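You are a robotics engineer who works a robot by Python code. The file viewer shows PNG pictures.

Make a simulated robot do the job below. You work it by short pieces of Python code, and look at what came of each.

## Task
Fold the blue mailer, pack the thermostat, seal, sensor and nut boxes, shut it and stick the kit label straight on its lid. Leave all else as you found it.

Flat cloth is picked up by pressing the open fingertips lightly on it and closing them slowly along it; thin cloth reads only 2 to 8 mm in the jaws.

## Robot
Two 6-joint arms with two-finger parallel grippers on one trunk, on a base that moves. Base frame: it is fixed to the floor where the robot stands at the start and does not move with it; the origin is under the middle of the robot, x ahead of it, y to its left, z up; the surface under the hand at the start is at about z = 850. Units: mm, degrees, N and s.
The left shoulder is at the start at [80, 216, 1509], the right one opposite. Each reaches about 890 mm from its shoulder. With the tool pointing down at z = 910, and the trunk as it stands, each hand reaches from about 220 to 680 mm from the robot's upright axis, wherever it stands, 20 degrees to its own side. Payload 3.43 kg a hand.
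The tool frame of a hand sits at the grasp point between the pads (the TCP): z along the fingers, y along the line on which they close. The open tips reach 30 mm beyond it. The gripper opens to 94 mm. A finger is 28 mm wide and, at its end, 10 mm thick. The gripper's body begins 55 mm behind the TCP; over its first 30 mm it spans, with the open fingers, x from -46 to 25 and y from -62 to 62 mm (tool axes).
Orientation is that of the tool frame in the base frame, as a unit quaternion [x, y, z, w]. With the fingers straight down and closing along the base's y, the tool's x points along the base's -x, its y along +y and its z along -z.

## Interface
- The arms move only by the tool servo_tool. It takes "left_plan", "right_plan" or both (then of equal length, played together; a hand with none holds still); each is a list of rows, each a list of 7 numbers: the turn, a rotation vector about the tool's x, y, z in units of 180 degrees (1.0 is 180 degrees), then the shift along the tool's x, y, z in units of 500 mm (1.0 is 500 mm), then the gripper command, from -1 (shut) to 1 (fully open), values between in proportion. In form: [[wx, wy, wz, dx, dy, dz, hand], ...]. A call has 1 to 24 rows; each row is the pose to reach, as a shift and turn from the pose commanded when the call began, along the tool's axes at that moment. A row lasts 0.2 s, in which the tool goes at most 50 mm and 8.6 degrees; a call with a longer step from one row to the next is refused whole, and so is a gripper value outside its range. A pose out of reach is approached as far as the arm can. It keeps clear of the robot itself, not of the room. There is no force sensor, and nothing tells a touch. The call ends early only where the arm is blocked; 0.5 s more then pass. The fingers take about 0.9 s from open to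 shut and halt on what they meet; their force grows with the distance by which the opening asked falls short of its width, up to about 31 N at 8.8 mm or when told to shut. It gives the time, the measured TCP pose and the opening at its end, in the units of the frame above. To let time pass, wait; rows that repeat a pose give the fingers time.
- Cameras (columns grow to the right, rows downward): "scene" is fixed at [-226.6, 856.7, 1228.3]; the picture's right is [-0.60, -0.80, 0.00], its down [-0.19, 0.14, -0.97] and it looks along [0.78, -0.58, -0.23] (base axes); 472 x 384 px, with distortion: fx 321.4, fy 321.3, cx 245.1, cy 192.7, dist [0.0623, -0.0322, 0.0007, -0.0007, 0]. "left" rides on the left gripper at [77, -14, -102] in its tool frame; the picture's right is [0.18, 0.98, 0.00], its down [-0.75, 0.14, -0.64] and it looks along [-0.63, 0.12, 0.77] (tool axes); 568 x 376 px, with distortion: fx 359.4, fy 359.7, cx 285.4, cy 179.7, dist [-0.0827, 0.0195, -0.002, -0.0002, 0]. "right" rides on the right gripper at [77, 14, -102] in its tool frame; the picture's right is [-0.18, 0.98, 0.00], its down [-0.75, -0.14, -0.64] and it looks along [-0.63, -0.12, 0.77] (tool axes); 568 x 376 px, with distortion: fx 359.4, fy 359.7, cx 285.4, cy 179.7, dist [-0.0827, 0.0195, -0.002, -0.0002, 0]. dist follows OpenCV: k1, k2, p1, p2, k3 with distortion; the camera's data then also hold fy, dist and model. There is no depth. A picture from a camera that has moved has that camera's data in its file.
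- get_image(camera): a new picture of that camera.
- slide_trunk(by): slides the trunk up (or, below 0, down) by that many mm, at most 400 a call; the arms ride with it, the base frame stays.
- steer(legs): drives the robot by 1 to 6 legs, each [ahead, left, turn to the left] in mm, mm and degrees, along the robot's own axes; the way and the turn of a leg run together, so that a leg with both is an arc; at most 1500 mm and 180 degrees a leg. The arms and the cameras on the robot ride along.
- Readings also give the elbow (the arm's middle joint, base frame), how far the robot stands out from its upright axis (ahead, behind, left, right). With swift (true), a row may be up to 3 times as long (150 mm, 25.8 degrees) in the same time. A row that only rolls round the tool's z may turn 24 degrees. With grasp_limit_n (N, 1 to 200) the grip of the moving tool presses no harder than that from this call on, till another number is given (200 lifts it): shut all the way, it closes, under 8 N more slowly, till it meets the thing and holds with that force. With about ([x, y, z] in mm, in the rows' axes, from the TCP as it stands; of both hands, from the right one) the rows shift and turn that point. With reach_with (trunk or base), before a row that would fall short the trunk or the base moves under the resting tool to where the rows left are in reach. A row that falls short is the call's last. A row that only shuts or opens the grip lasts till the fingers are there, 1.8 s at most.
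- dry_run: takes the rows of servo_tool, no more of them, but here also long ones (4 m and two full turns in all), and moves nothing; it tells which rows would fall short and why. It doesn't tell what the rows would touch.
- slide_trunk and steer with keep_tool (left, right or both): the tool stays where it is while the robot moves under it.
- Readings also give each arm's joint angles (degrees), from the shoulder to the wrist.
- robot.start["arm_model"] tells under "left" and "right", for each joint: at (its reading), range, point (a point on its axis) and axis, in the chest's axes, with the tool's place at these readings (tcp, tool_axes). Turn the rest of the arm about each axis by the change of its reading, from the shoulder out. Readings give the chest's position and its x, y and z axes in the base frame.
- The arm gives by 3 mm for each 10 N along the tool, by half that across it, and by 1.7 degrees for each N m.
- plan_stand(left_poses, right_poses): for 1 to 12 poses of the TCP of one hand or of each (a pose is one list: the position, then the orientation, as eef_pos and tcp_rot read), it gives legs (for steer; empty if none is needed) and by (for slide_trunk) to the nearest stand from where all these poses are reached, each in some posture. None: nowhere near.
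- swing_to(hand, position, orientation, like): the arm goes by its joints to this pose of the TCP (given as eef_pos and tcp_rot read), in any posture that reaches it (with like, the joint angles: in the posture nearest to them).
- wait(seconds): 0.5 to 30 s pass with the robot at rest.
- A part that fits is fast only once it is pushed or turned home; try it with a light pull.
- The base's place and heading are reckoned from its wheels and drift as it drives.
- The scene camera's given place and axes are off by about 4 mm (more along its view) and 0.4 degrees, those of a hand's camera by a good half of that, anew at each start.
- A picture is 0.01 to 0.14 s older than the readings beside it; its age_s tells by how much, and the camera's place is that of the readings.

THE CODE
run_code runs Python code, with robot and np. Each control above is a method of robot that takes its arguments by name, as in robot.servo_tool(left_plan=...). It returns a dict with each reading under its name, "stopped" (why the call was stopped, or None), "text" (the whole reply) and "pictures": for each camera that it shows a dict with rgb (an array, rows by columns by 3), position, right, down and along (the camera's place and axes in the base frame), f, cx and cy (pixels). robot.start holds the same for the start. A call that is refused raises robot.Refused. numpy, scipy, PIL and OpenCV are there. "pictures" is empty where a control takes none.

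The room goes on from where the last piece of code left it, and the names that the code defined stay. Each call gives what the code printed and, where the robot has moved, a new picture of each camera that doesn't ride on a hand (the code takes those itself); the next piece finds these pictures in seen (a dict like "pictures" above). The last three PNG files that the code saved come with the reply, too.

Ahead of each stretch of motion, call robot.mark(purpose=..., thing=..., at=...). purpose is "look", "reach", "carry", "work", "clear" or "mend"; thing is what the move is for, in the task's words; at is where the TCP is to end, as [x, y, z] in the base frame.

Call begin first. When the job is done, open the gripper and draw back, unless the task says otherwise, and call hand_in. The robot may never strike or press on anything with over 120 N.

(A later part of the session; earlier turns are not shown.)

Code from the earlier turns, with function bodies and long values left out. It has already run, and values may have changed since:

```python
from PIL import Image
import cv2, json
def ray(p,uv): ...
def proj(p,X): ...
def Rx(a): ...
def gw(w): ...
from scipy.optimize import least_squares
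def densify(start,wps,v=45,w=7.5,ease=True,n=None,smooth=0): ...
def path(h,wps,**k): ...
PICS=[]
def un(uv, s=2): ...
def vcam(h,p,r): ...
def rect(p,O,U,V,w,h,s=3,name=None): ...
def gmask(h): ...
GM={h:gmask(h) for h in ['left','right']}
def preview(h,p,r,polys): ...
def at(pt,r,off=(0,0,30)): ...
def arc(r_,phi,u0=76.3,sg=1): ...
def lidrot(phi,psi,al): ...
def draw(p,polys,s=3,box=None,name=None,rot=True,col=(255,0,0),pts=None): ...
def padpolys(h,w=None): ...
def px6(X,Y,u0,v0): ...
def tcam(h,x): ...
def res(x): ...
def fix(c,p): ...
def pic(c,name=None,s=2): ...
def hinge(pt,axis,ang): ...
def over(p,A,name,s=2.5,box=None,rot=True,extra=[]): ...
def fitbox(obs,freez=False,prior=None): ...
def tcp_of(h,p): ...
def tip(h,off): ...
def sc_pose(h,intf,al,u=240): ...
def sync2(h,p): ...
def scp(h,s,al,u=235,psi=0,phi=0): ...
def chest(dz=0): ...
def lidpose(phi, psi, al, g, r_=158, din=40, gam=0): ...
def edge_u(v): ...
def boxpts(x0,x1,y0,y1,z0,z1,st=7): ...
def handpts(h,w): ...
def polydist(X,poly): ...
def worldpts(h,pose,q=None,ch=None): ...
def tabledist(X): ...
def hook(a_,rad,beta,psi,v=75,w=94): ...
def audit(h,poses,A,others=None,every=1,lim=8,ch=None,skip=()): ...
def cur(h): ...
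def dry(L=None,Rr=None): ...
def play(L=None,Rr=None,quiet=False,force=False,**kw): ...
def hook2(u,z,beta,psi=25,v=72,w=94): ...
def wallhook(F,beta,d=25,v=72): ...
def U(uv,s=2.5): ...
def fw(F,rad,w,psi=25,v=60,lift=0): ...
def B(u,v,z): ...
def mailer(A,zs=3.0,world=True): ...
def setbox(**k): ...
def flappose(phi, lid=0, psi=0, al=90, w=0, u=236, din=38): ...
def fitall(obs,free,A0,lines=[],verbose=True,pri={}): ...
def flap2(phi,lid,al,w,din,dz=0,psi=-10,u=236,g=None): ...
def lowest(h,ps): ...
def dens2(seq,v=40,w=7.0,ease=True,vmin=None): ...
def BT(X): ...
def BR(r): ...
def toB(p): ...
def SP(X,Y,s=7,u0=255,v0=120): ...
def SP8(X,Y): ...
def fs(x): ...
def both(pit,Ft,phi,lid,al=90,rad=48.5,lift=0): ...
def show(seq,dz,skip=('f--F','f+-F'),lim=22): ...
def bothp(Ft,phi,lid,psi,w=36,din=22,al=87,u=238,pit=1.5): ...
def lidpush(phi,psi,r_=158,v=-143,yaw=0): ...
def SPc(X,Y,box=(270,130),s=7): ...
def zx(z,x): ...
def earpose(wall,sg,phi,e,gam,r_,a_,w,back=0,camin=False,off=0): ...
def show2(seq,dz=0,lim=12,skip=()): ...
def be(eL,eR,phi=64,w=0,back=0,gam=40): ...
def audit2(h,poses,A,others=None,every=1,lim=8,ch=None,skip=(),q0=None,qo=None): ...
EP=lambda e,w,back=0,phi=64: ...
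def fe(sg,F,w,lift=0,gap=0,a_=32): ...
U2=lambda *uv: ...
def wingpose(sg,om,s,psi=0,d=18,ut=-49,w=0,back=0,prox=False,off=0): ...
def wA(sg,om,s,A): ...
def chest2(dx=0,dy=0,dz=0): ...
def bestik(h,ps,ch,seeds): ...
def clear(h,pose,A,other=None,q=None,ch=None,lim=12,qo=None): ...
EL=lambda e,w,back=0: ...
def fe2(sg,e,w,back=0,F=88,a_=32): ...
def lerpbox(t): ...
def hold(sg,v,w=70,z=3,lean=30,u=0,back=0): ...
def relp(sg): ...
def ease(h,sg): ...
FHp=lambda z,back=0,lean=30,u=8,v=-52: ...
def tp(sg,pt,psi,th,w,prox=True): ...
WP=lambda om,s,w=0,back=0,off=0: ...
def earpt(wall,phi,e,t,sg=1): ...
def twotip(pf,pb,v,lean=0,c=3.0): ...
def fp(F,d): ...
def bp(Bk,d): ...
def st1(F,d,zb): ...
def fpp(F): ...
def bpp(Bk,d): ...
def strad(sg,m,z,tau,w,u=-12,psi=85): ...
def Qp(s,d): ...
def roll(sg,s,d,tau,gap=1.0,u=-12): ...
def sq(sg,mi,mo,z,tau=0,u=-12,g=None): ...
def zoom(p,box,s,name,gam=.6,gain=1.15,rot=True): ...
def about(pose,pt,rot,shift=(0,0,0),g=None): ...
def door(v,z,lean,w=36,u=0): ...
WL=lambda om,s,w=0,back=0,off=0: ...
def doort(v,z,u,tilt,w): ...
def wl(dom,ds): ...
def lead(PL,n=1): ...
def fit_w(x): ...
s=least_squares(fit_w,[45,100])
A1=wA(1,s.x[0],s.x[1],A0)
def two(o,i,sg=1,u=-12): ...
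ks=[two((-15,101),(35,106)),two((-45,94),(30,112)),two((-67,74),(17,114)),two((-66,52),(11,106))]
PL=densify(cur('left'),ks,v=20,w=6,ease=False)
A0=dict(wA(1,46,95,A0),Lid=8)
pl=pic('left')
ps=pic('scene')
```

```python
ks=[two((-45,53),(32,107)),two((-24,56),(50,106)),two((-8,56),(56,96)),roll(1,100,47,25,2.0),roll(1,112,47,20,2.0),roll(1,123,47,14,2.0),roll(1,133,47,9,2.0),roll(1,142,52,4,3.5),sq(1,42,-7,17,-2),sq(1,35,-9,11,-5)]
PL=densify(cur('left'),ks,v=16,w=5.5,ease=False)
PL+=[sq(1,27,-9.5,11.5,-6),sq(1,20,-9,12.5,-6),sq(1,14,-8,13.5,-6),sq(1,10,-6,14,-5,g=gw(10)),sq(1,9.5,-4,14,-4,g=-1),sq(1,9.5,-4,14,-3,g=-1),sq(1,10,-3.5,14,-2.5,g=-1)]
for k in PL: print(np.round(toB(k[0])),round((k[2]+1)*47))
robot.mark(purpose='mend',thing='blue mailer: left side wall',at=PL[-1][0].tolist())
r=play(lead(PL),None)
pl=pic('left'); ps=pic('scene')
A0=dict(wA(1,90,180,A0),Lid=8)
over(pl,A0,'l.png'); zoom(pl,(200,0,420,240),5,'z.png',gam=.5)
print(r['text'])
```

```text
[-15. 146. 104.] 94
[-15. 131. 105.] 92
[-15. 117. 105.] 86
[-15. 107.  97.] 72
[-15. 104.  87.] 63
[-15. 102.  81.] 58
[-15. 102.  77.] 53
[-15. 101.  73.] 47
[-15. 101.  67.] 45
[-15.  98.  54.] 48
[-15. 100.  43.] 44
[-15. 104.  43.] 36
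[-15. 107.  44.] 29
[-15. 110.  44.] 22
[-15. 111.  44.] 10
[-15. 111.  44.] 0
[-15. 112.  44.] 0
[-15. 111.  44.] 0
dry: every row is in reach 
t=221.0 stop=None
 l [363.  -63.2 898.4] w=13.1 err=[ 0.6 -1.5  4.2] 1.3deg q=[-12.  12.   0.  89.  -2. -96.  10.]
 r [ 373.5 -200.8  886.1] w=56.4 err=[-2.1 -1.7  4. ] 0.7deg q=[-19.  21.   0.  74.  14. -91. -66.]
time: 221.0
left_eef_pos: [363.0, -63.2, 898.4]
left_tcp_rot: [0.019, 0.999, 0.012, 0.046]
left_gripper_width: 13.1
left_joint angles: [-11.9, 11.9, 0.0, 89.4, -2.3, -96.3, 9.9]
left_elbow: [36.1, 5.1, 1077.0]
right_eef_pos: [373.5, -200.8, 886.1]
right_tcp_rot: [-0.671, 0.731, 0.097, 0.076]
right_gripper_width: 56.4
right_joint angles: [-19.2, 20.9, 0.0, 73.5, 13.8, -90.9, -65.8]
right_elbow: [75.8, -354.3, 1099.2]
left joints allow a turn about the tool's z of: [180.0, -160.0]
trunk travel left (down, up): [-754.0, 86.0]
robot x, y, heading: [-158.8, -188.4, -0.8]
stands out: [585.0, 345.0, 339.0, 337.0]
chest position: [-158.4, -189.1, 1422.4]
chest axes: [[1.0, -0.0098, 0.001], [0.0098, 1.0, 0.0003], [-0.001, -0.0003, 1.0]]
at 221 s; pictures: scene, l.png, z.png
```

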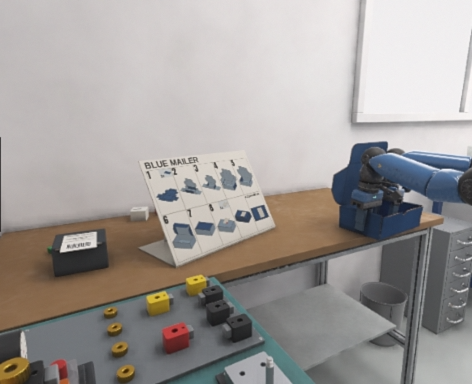

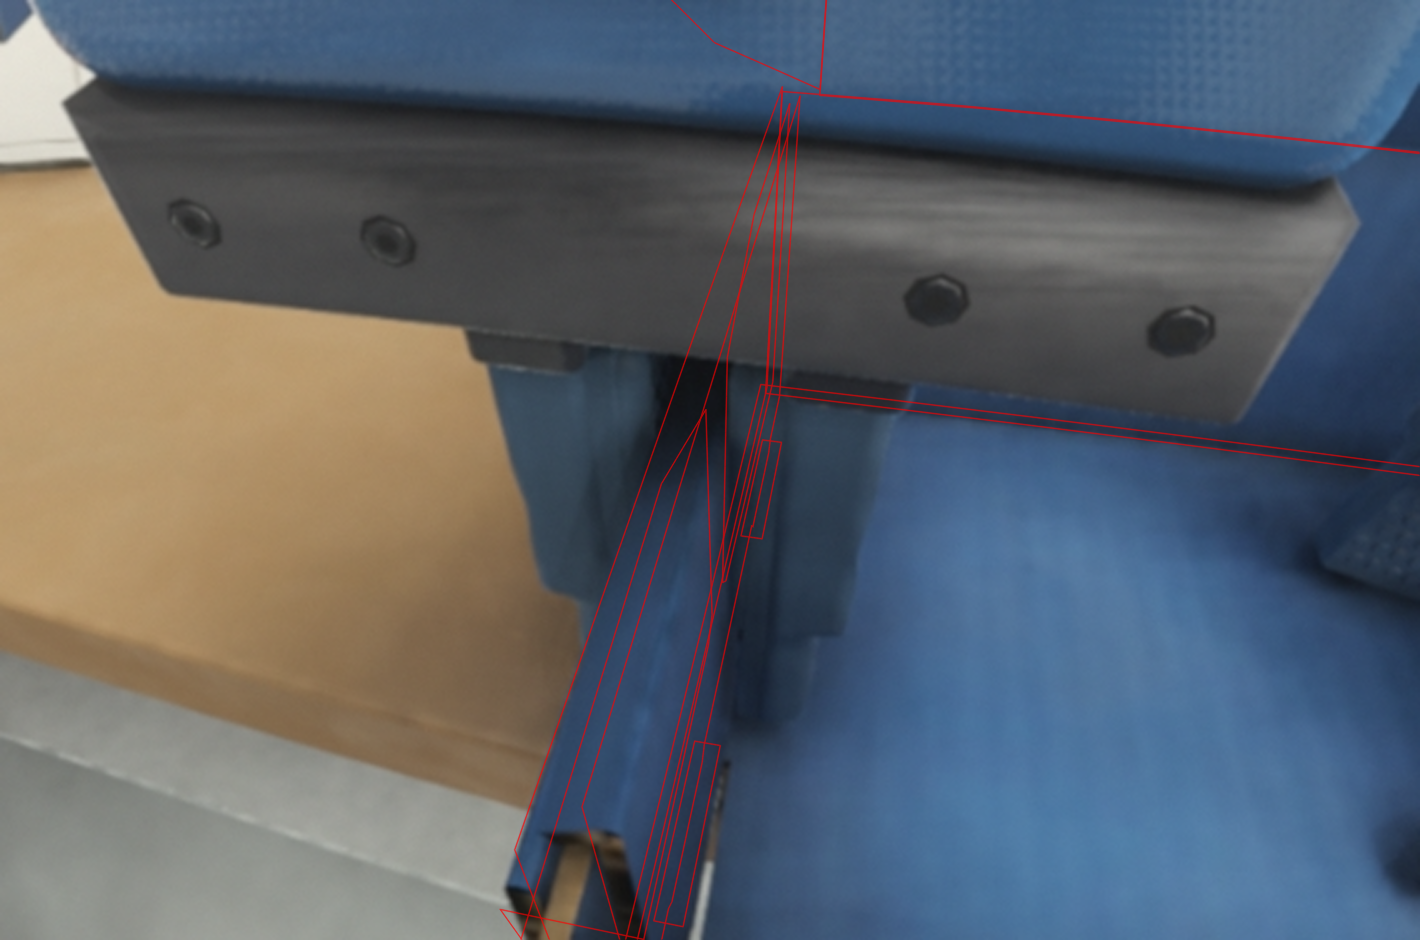

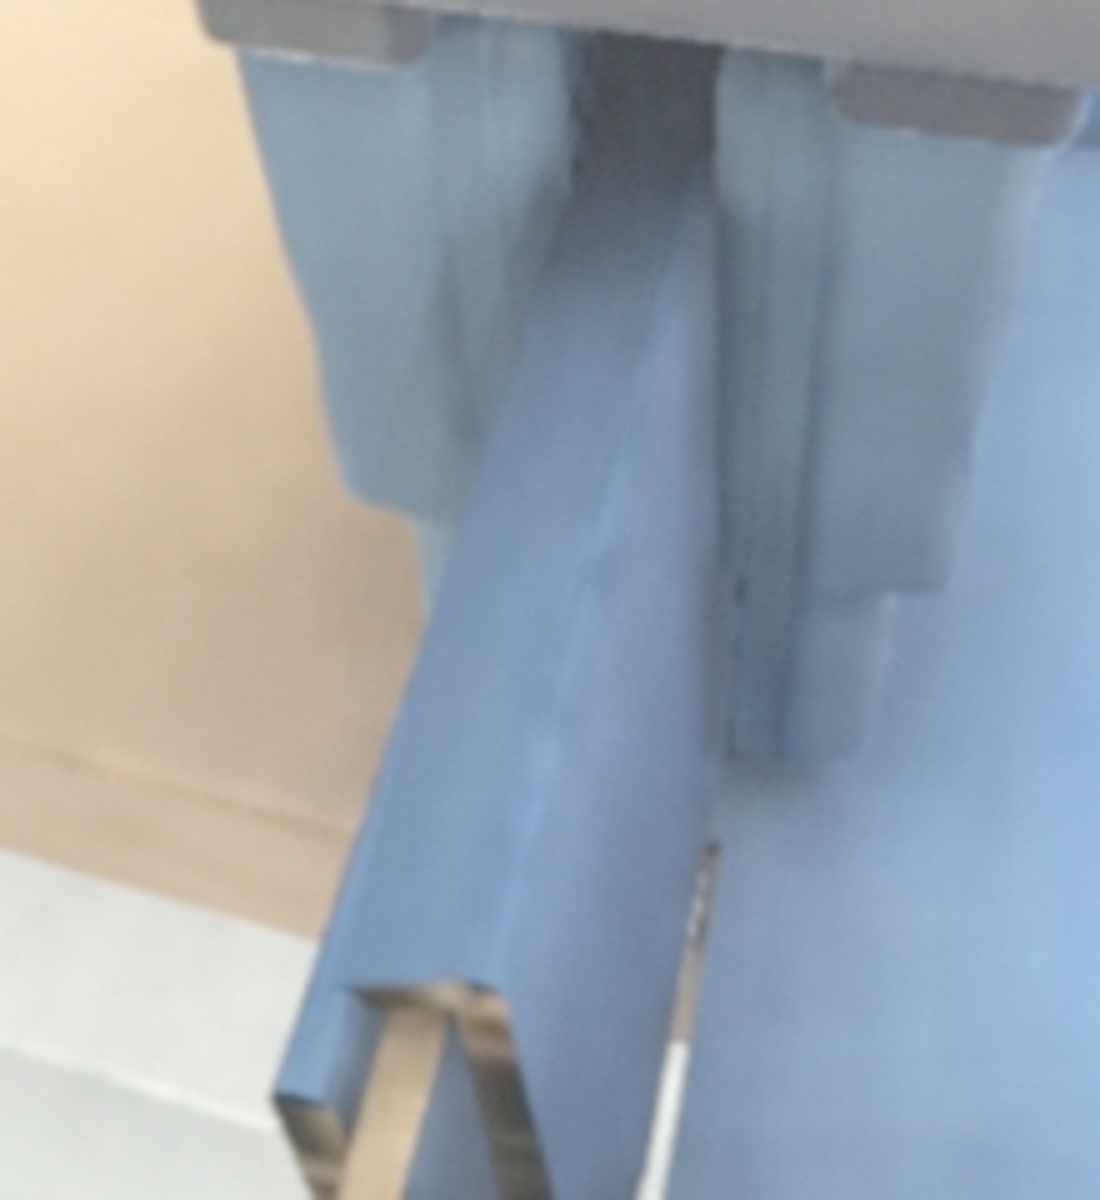

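```python
L_=[p for c,p in PICS if c=='left']
def onu(p,uv,u):
    o=toB(p['position']); d=toB(p['position']+ray(p,uv)[0])-o; return o+d*(u-o[0])/d[0]
def onz(p,uv,z):
    o=toB(p['position']); d=toB(p['position']+ray(p,uv)[0])-o; return o+d*(z-o[2])/d[2]
for p,a,b,c in ((L_[-1],(545,834),(620,829),(506,887)),(L_[-4],(520,862),(597,868),(480,920))):
    print('cam',np.round(toB(p['position'])))
    A_=onz(p,U(a),80); print(np.round(A_,1),np.round(onu(p,U(b),A_[0]),1),np.round(onz(p,U(c),77.5),1))
zoom(L_[-1],(290,0,390,70),10,'z.png',gam=.6); zoom(L_[-4],(290,0,390,70),10,'z2.png',gam=.6)
```

```text
cam [-102.   95.  143.]
[-76.9 111.8  80. ] [-76.9 105.9  83.3] [-80.3 114.   77.5]
cam [-99.  92. 139.]
[-77.9 111.7  80. ] [-77.9 106.1  81.4] [-81.3 113.9  77.5]
at 221 s; pictures: z.png, z2.png
```

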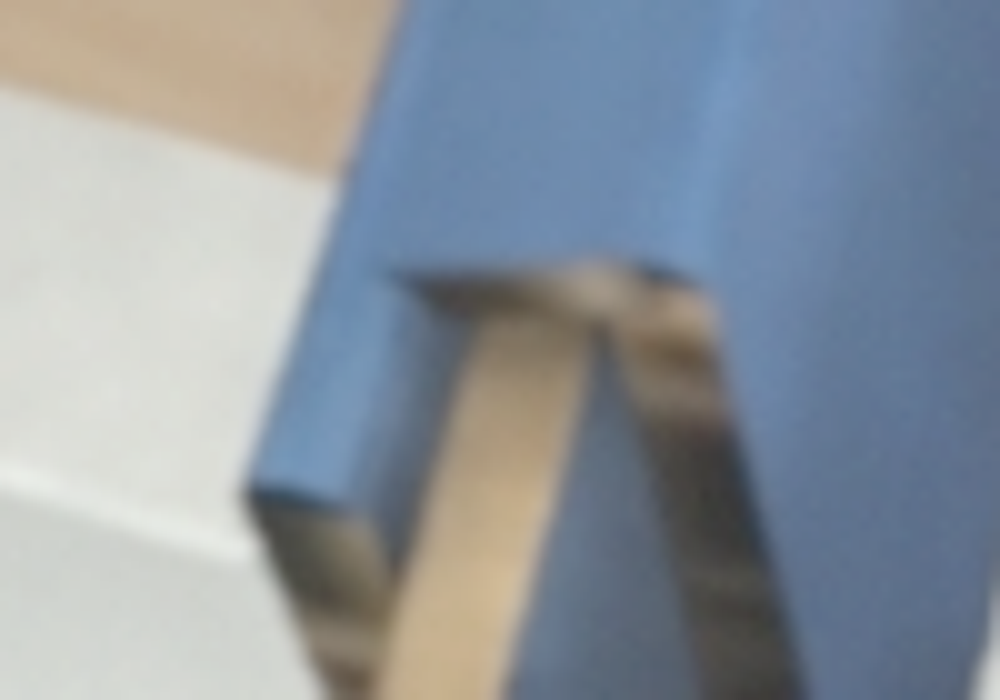

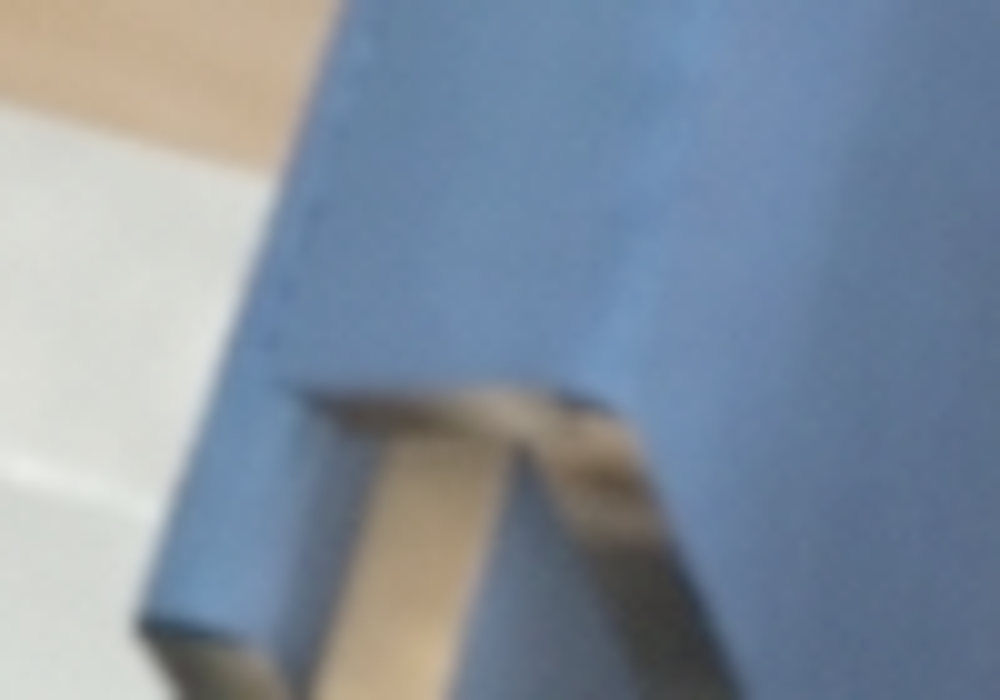

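```python
PL=[sq(1,10.5,-3,14,-2.5,g=-1),sq(1,11,-2.5,12,-2,g=-1),sq(1,11.5,-2,9.5,-2,g=-1),sq(1,11.5,-2,7,-2,g=-1),sq(1,11.5,-2,5,-2,g=-1)]
robot.mark(purpose='work',thing='blue mailer: left tabs into their slots',at=PL[-1][0].tolist())
r=play(PL,None,grasp_limit_n=7)
pl=pic('left')
zoom(pl,(200,0,420,240),5,'z.png',gam=.5); zoom(pl,(290,0,390,70),10,'z2.png',gam=.6)
print([l for l in r['text'].split('\n') if ':' not in l[:40] or 'click' in l])
```

```text
dry: every row is in reach 
t=222.3 stop=None
 l [362.8 -62.9 889.5] w=14.3 err=[0.4 0.  4.4] 0.9deg q=[-12.  12.   0.  88.  -2. -95.  10.]
 r [ 373.4 -200.7  886.1] w=56.7 err=[-2.2 -1.6  4. ] 0.9deg q=[-19.  21.   0.  74.  14. -91. -66.]
["left joints allow a turn about the tool's z of: [180.0, -160.0]"]
at 222 s; pictures: scene, z.png, z2.png
```

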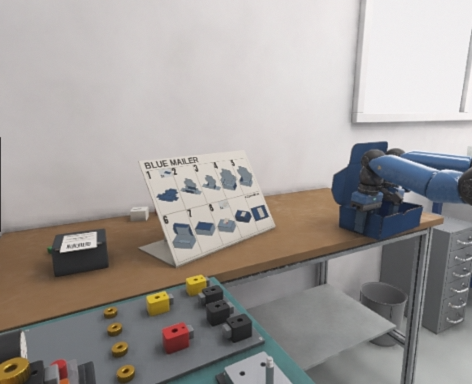

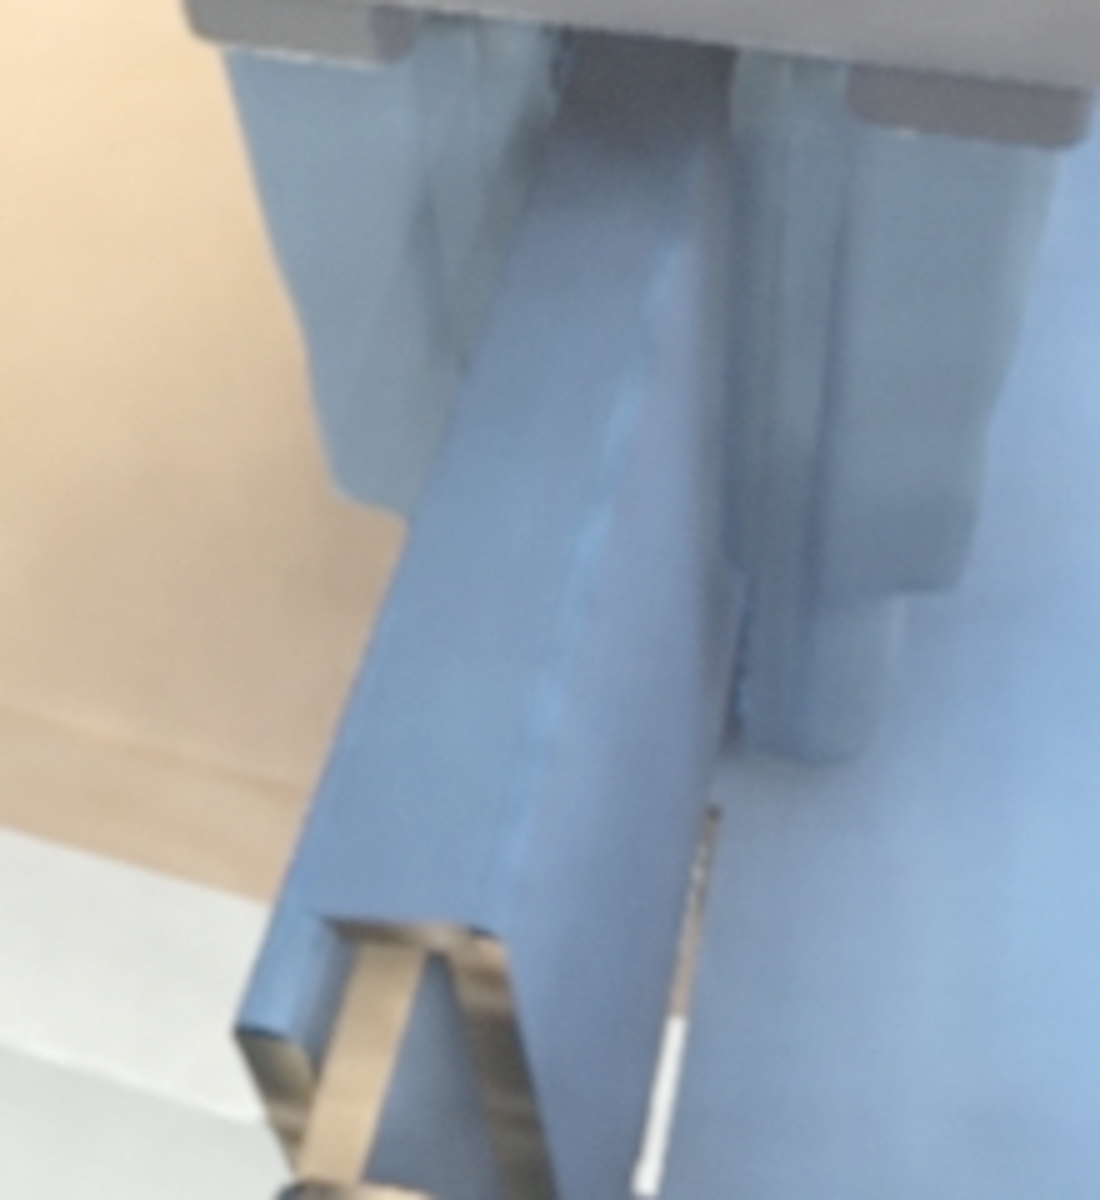

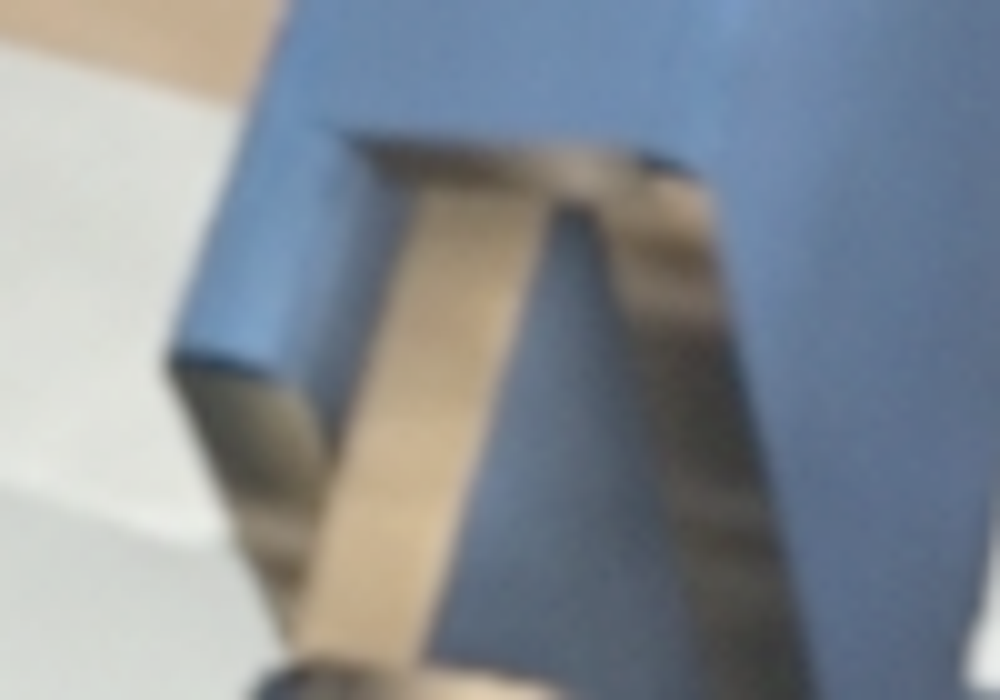

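```python
def z2uv(box,s,x,y): return np.array([[box[2]-x/s-.5,box[3]-y/s-.5]])
def tilt(p,a,b,box=(290,0,390,70)):
    A_=onz(p,z2uv(box,10,*a),80); return np.round(A_,1),np.round(onu(p,z2uv(box,10,*b),A_[0]),1)
print('now',tilt(pl,(345,132),(620,146))); print('squeezed',tilt(L_[-1],(395,272),(615,256))); print('first try',tilt(L_[-4],(300,395),(540,390)))
PL=[sq(1,11.5,-2,6,-2,g=gw(17.5)),sq(1,12,-1.5,8,-1.5,g=gw(17.5)),sq(1,12,-1.5,8,-1,g=gw(28)),sq(1,20,-8,9,0)]
robot.mark(purpose='work',thing='blue mailer: left tabs into their slots',at=PL[-1][0].tolist())
r=play(PL,None)
pl=pic('left')
zoom(pl,(200,0,420,240),5,'z.png',gam=.5); zoom(pl,(290,0,390,70),10,'z2.png',gam=.6)
```

```text
now (array([-77.3, 109.1,  80. ]), array([-77.3, 104.4,  81.4]))
squeezed (array([-76.8, 111.9,  80. ]), array([-76.8, 107.6,  82.5]))
first try (array([-78. , 111.7,  80. ]), array([-78. , 107.1,  82.2]))
dry: every row is in reach 
t=223.9 stop=None
 l [360.6 -63.3 890.2] w=28.2 err=[-1.7 -0.2  1.3] 0.2deg q=[-11.  12.   0.  88.  -1. -95.   9.]
 r [ 373.6 -200.7  886.1] w=56.4 err=[-2.  -1.6  4. ] 0.9deg q=[-19.  21.   0.  74.  14. -91. -66.]
at 224 s; pictures: scene, z.png, z2.png
```

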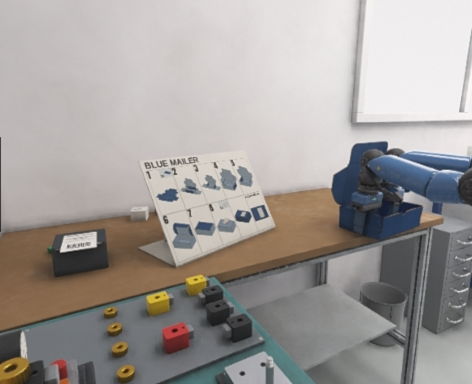

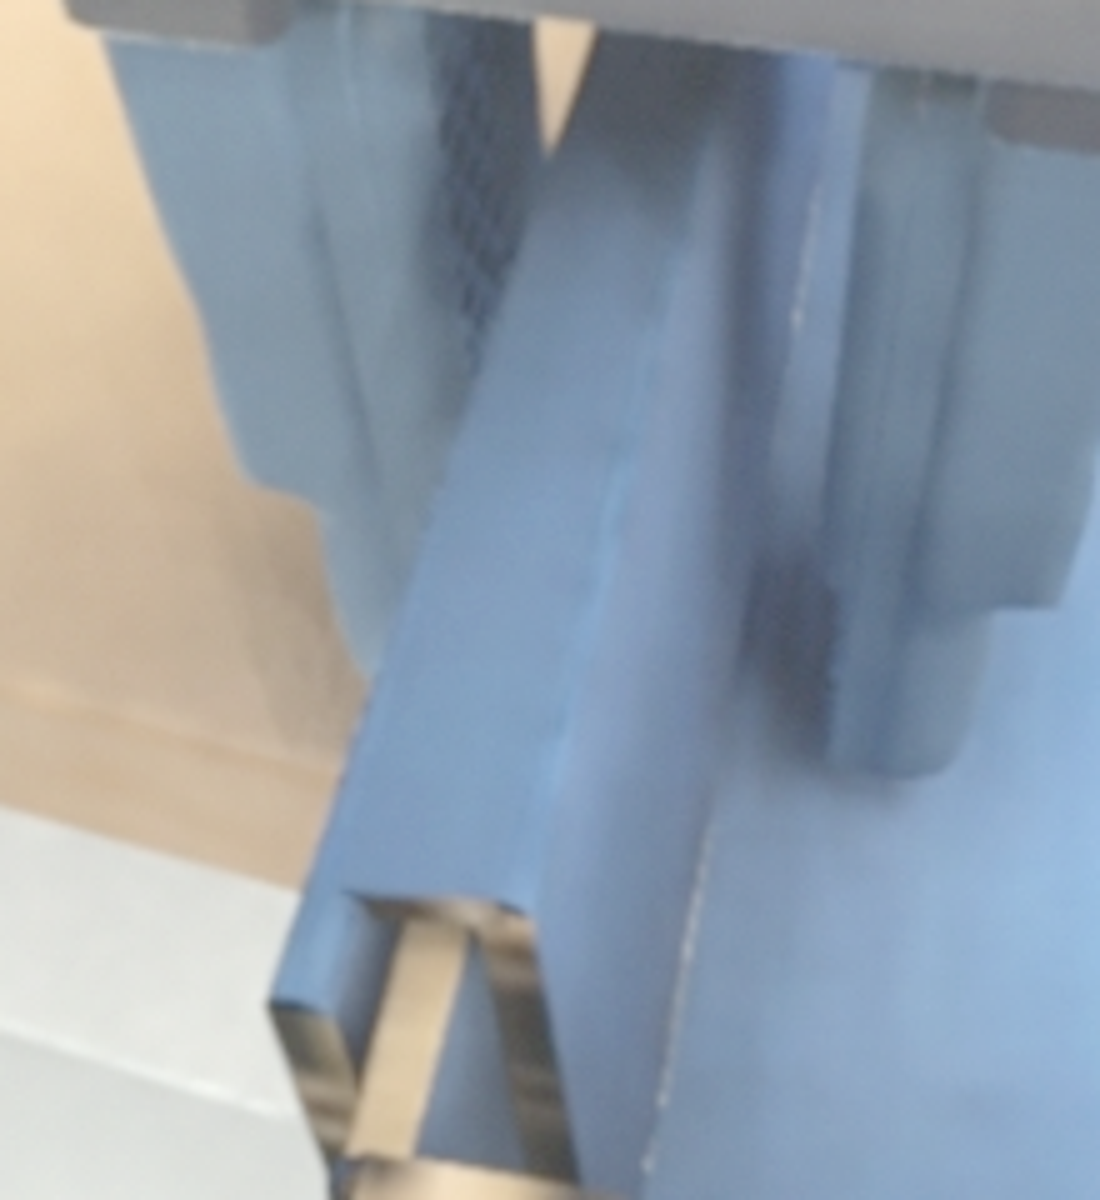

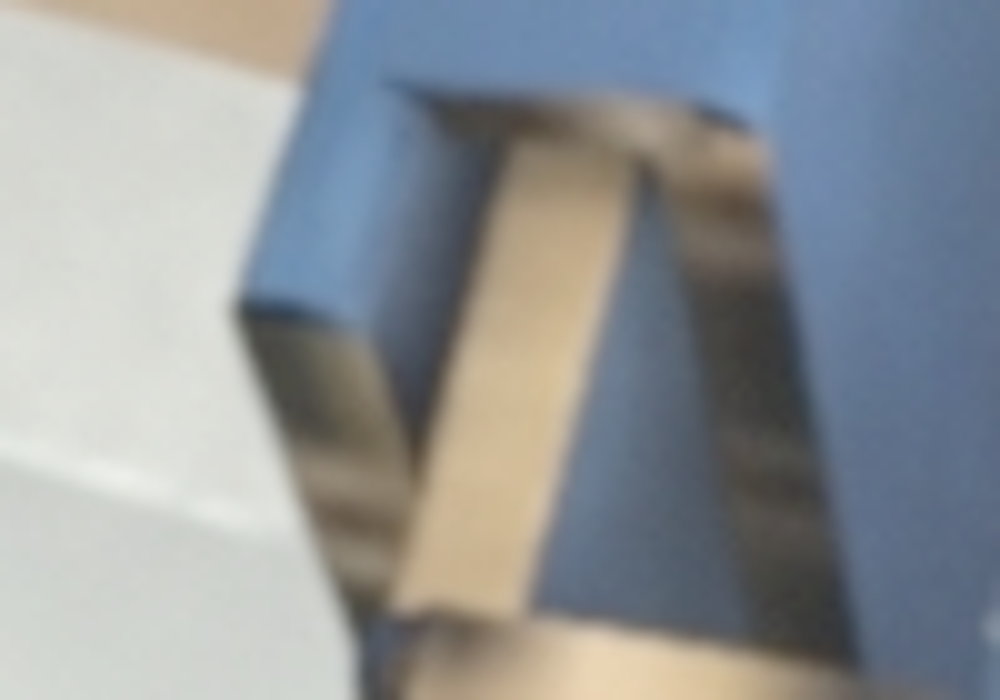

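```python
A0=dict(wA(1,90,180,A0),Lid=8)
def sheet(ps_,name,cols=4,s=1.0,lab=None):
    ims=[]
    for i,p in enumerate(ps_):
        im=p['rgb']
        if im.shape[1]>500: im=im[::-1,::-1]
        im=cv2.resize(np.ascontiguousarray(im),(int(568*s),int(376*s)),interpolation=cv2.INTER_AREA if s<1 else cv2.INTER_CUBIC)
        cv2.putText(im,str(lab[i] if lab else i),(5,25),0,.8,(255,0,0),2); ims.append(im)
    while len(ims)%cols: ims.append(np.zeros_like(ims[0]))
    Image.fromarray(np.vstack([np.hstack(ims[i:i+cols]) for i in range(0,len(ims),cols)])).save(name)
idx=[]
for i,(c,p) in enumerate(PICS):
    if c=='scene': continue
    n=0
    for X in [(880,200,870),(900,350,870),(940,485,870),(850,60,870),(800,300,870)]:
        uv=proj(p,np.array([X],float))[0]; z=(np.array(X)-p['position'])@p['along']
        if z>0 and 0<uv[0]<568 and 0<uv[1]<376 and not GM[c][int(uv[1]),int(uv[0])]: n+=1
    if n: idx.append(i)
print(len(PICS),idx)
for i in idx: print(i,PICS[i][0],np.round(PICS[i][1]['position']),np.round(PICS[i][1]['along'],2))
sheet([PICS[i][1] for i in idx[:24]],'a.png',4,.7,idx[:24])
if len(idx)>24: sheet([PICS[i][1] for i in idx[24:48]],'b.png',4,.7,idx[24:48])
```

```text
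195 [0, 1, 6, 8, 10, 13, 17, 20, 22, 24, 26, 27, 28, 30, 44, 55, 59, 62, 65, 69, 70, 73, 74, 112, 115, 118, 121, 124, 127, 129, 150, 152, 154, 155, 158, 161, 164, 167, 170]
0 left [ 285.  653. 1181.] [ 0.9 -0.2 -0.3]
1 left [ 273.  307. 1146.] [ 0.9  0.2 -0.2]
6 left [ 324. -186.  915.] [ 1.   0.2 -0.2]
8 left [ 286. -189.  913.] [ 1.   0.2 -0.2]
10 left [ 285. -189.  913.] [ 1.   0.2 -0.2]
13 left [ 284. -189.  911.] [ 1.   0.2 -0.2]
17 left [ 285. -188.  912.] [ 1.   0.2 -0.2]
20 left [ 283. -188.  913.] [ 1.   0.2 -0.2]
22 left [ 284. -188.  913.] [ 1.   0.2 -0.2]
24 right [ 591. -393.  980.] [ 0.8  0.6 -0.2]
26 left [ 282. -188.  912.] [ 1.   0.2 -0.2]
27 left [ 228. -151.  934.] [ 1.  -0.  -0.1]
28 right [ 558. -399.  962.] [ 0.5  0.8 -0.2]
30 right [ 498. -378.  939.] [ 0.   0.9 -0.4]
44 right [ 555. -440.  947.] [ 0.8  0.6 -0. ]
55 right [ 491. -450.  957.] [0.7 0.6 0.3]
59 right [ 491. -450.  957.] [0.7 0.6 0.3]
62 right [ 265. -431.  943.] [ 0.3  0.9 -0.2]
65 right [ 476. -451.  950.] [0.6 0.7 0.4]
69 right [ 476. -451.  950.] [0.6 0.7 0.4]
70 right [ 504. -536.  948.] [ 0.2  1.  -0.1]
73 right [ 492. -476.  909.] [ 0.2  1.  -0.1]
74 right [ 362. -330.  979.] [ 0.9  0.1 -0.4]
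112 right [ 141. -317.  928.] [ 1.  -0.2  0.1]
115 right [ 147. -245.  953.] [ 1.  -0.2  0.1]
118 right [ 151. -245.  951.] [ 1.  -0.2  0.1]
121 right [ 151. -245.  950.] [ 1.  -0.2  0.1]
124 right [ 151. -246.  952.] [ 1.  -0.2  0.1]
127 right [ 151. -246.  952.] [ 1.  -0.2  0.1]
129 right [ 240. -473. 1037.] [ 0.7  0.2 -0.7]
150 left [148. 110. 916.] [ 1.  -0.  -0.1]
152 left [147. 108. 867.] [ 1.  -0.  -0.1]
154 left [184.  80. 868.] [ 1.   0.  -0.1]
155 right [ 349.  -81. 1065.] [ 0.2  0.8 -0.6]
158 left [184.  80. 868.] [ 1.   0.  -0.1]
161 left [177.  27. 931.] [1.  0.  0.1]
164 left [177.  -4. 937.] [ 1.  -0.   0.1]
167 left [175.  -6. 935.] [ 1.  -0.   0.1]
170 left [171. -66. 958.] [ 1.  -0.   0.1]
at 224 s; pictures: a.png, b.png
```

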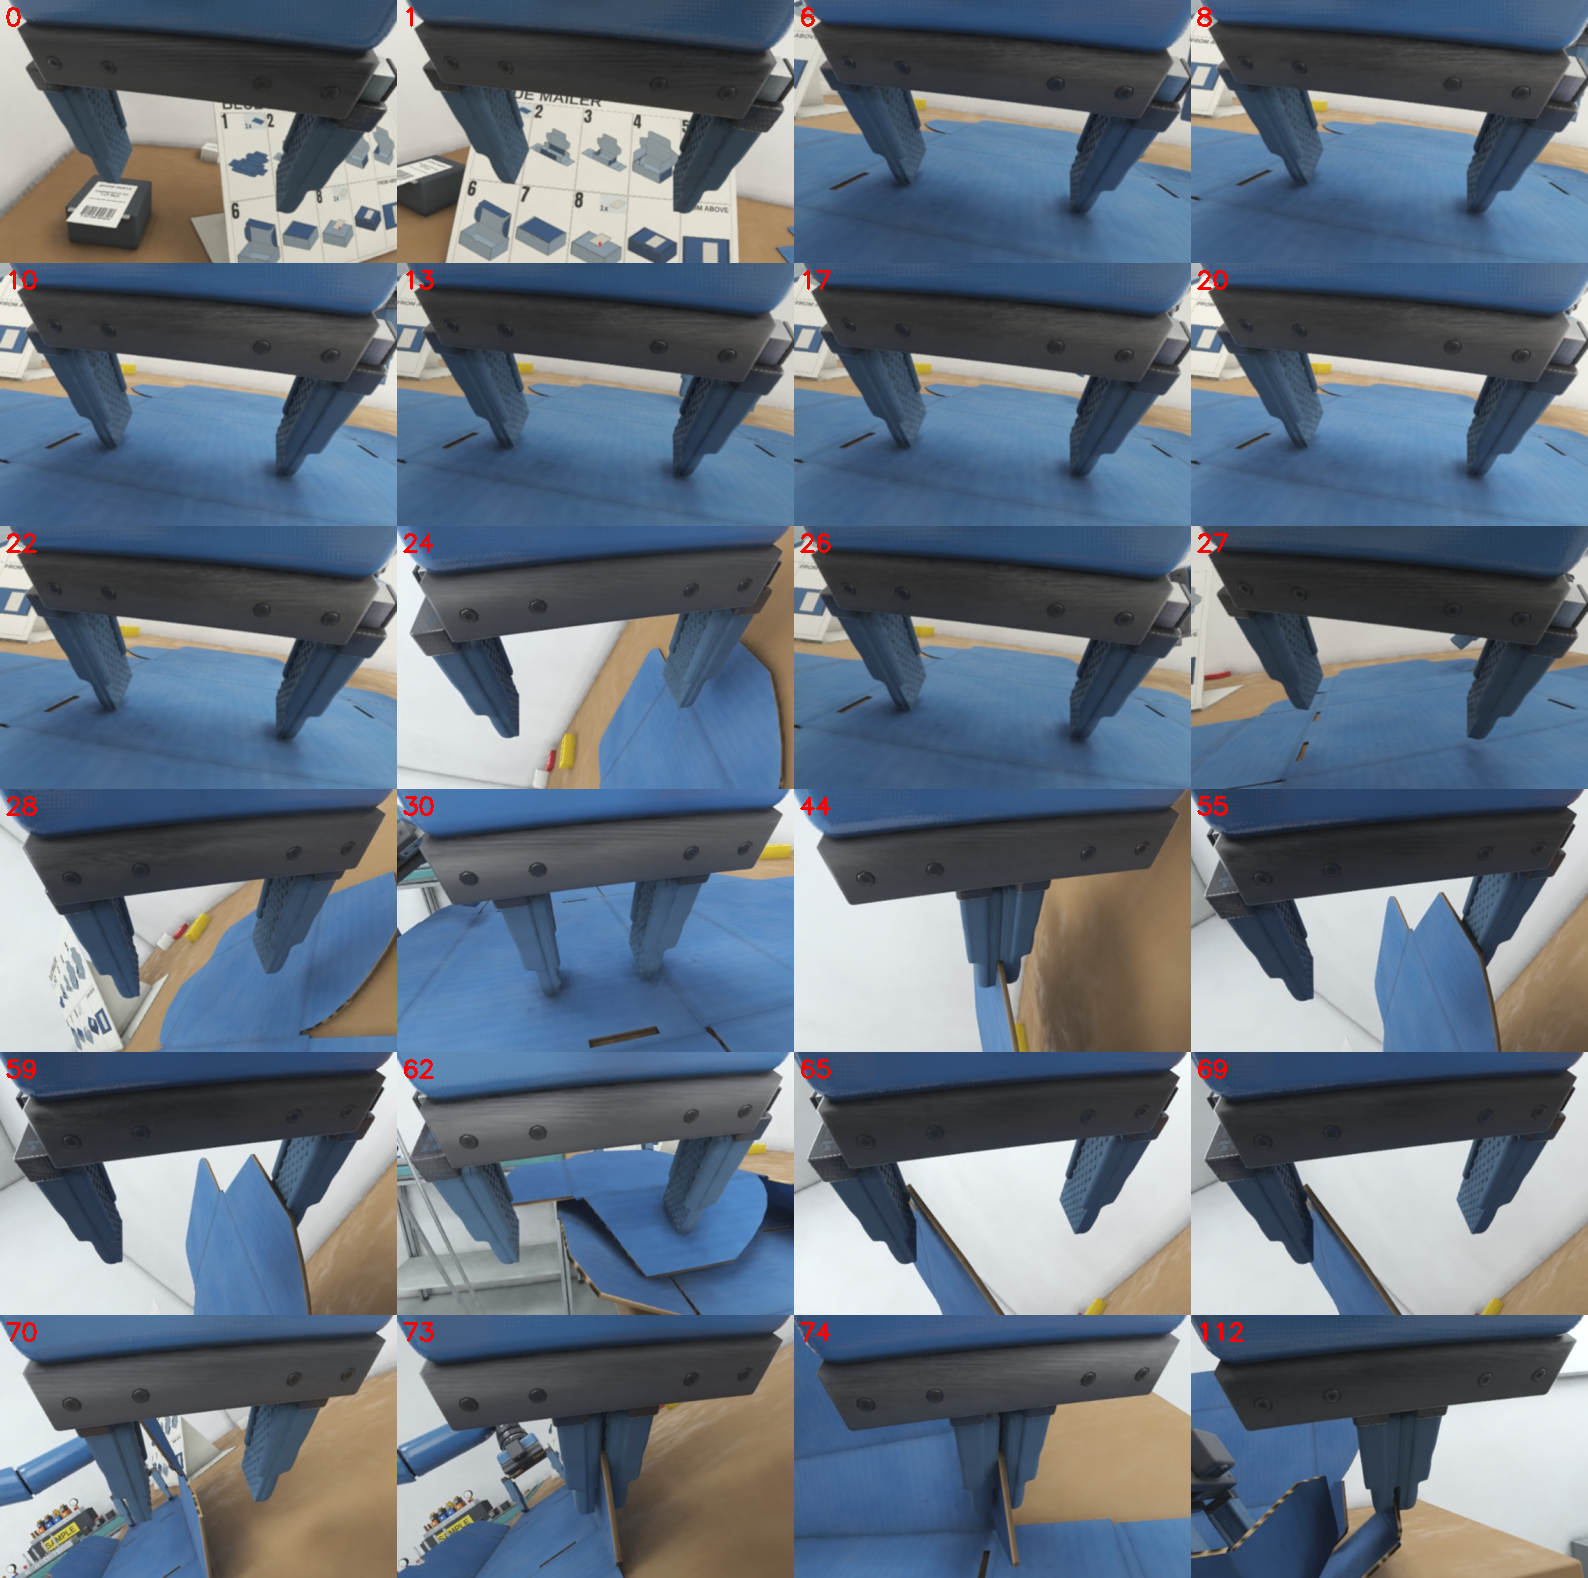

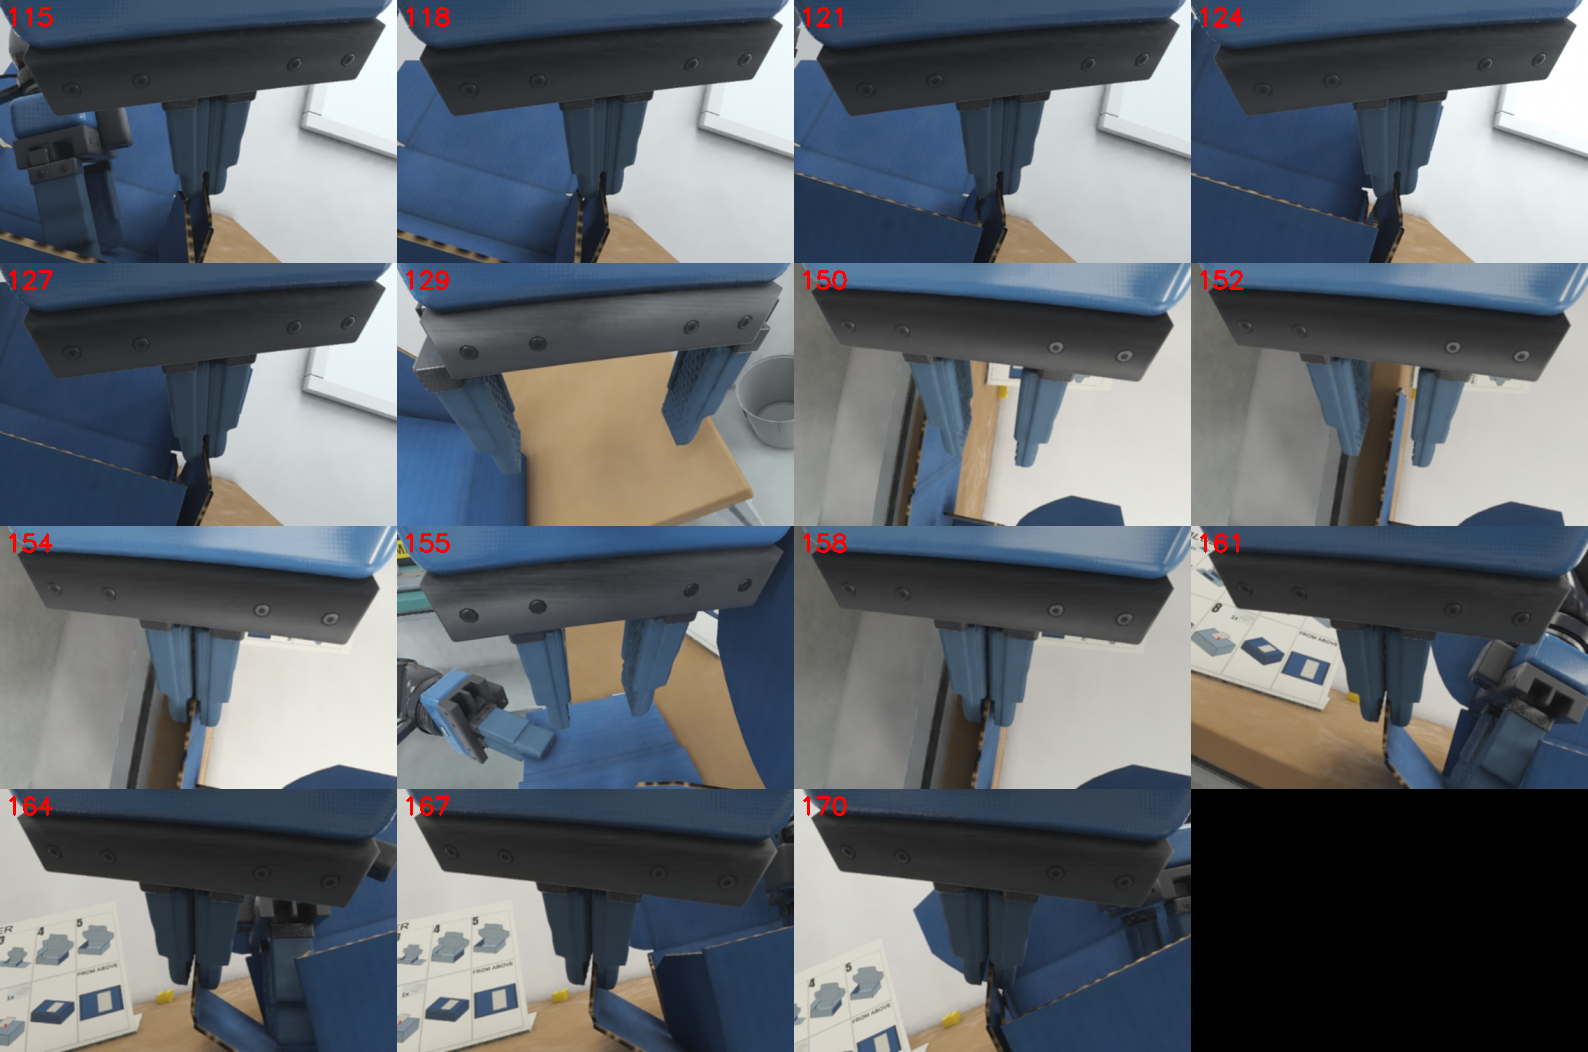

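```python
def upview(p,X,f=1500,size=(700,420),gam=.8):
    """upright virtual view of picture p centred on world point X"""
    a=np.array(X,float)-p['position']; a/=np.linalg.norm(a); r_=np.cross(a,[0,0,1]); r_/=np.linalg.norm(r_); d_=np.cross(a,r_)
    W,H=size; xx,yy=np.meshgrid(np.arange(W)-W/2,np.arange(H)-H/2)
    D=a+xx[...,None]/f*r_+yy[...,None]/f*d_
    uv=proj(p,p['position']+500*D.reshape(-1,3)).reshape(H,W,2).astype(np.float32); uv=np.nan_to_num(uv,nan=-99)
    im=cv2.remap(p['rgb'],uv[...,0],uv[...,1],cv2.INTER_CUBIC); im=(255*(im/255.)**gam).astype(np.uint8)
    cam=dict(position=p['position'],a=a,r=r_,d=d_,f=f,W=W,H=H)
    return im,cam
def vray(c,x,y): 
    d=c['a']+(x-c['W']/2)/c['f']*c['r']+(y-c['H']/2)/c['f']*c['d']; return d/np.linalg.norm(d)
def vhit(c,x,y,z): d=vray(c,x,y); return c['position']+d*(z-c['position'][2])/d[2]
V={}
ims=[]
for i,X in [(24,(900,280,860)),(28,(880,300,860)),(164,(900,150,870)),(0,(940,485,870)),(27,(900,300,860)),(20,(900,150,860))]:
    im,V[i]=upview(PICS[i][1],X,2200); ims.append(im)
Image.fromarray(np.vstack([np.hstack(ims[i:i+2]) for i in (0,2,4)])).save('a.png')
```

```text
at 224 s; pictures: a.png
```

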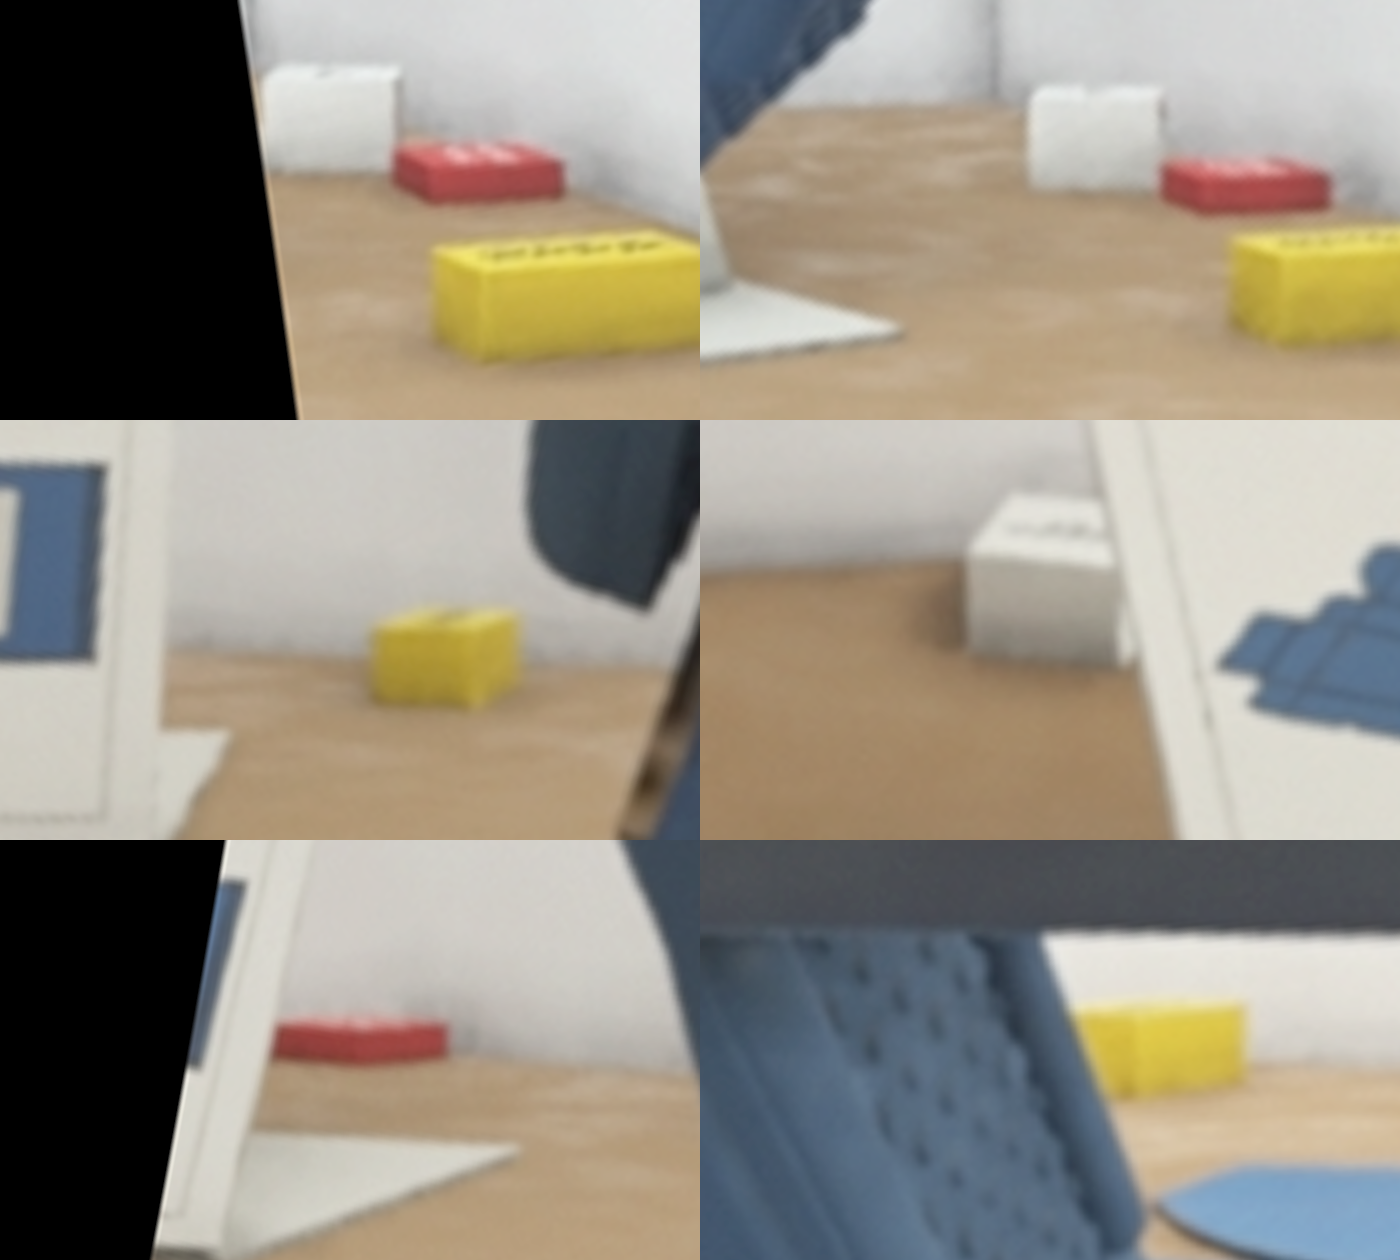

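```python
st=robot.start['pictures']; print(st.keys())
ims=[]
for c in st:
    im=st[c]['rgb']; im=cv2.resize(im,None,fx=2,fy=2,interpolation=cv2.INTER_CUBIC); 
    if c!='scene': im=im[::-1,::-1]
    Image.fromarray(np.ascontiguousarray(im)).save('st_%s.png'%c); print(c,np.round(st[c]['position']))
for nm,i,pts in [('yellow',24,[(482,361),(437,335)]),('yellow',28,[(572,345),(532,322)]),('yellow',164,[(475,288),(373,278),(520,258)]),('red',24,[(425,204),(565,196),(394,183)]),('red',28,[(500,213),(630,207),(463,193)]),('white',24,[(264,173),(395,172)]),('white',28,[(330,190),(460,190)]),('white',0,[(270,237),(420,243)])]:
    print(nm,i,[np.round(vhit(V[i],x,y,850)[:2]).tolist() for x,y in pts])
```

```text
dict_keys(['scene', 'right', 'left'])
scene [-227.  857. 1228.]
right [ 493. -354. 1137.]
left [ 193.  680. 1137.]
yellow 24 [[855.0, 99.0], [858.0, 132.0]]
yellow 28 [[851.0, 97.0], [858.0, 131.0]]
yellow 164 [[858.0, 101.0], [877.0, 137.0], [945.0, 98.0]]
red 24 [[957.0, 337.0], [1015.0, 332.0], [970.0, 390.0]]
red 28 [[960.0, 336.0], [1015.0, 331.0], [976.0, 397.0]]
white 24 [[933.0, 437.0], [984.0, 417.0]]
white 28 [[930.0, 429.0], [979.0, 406.0]]
white 0 [[967.0, 507.0], [949.0, 457.0]]
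at 224 s; pictures: st_scene.png, st_right.png, st_left.png
```

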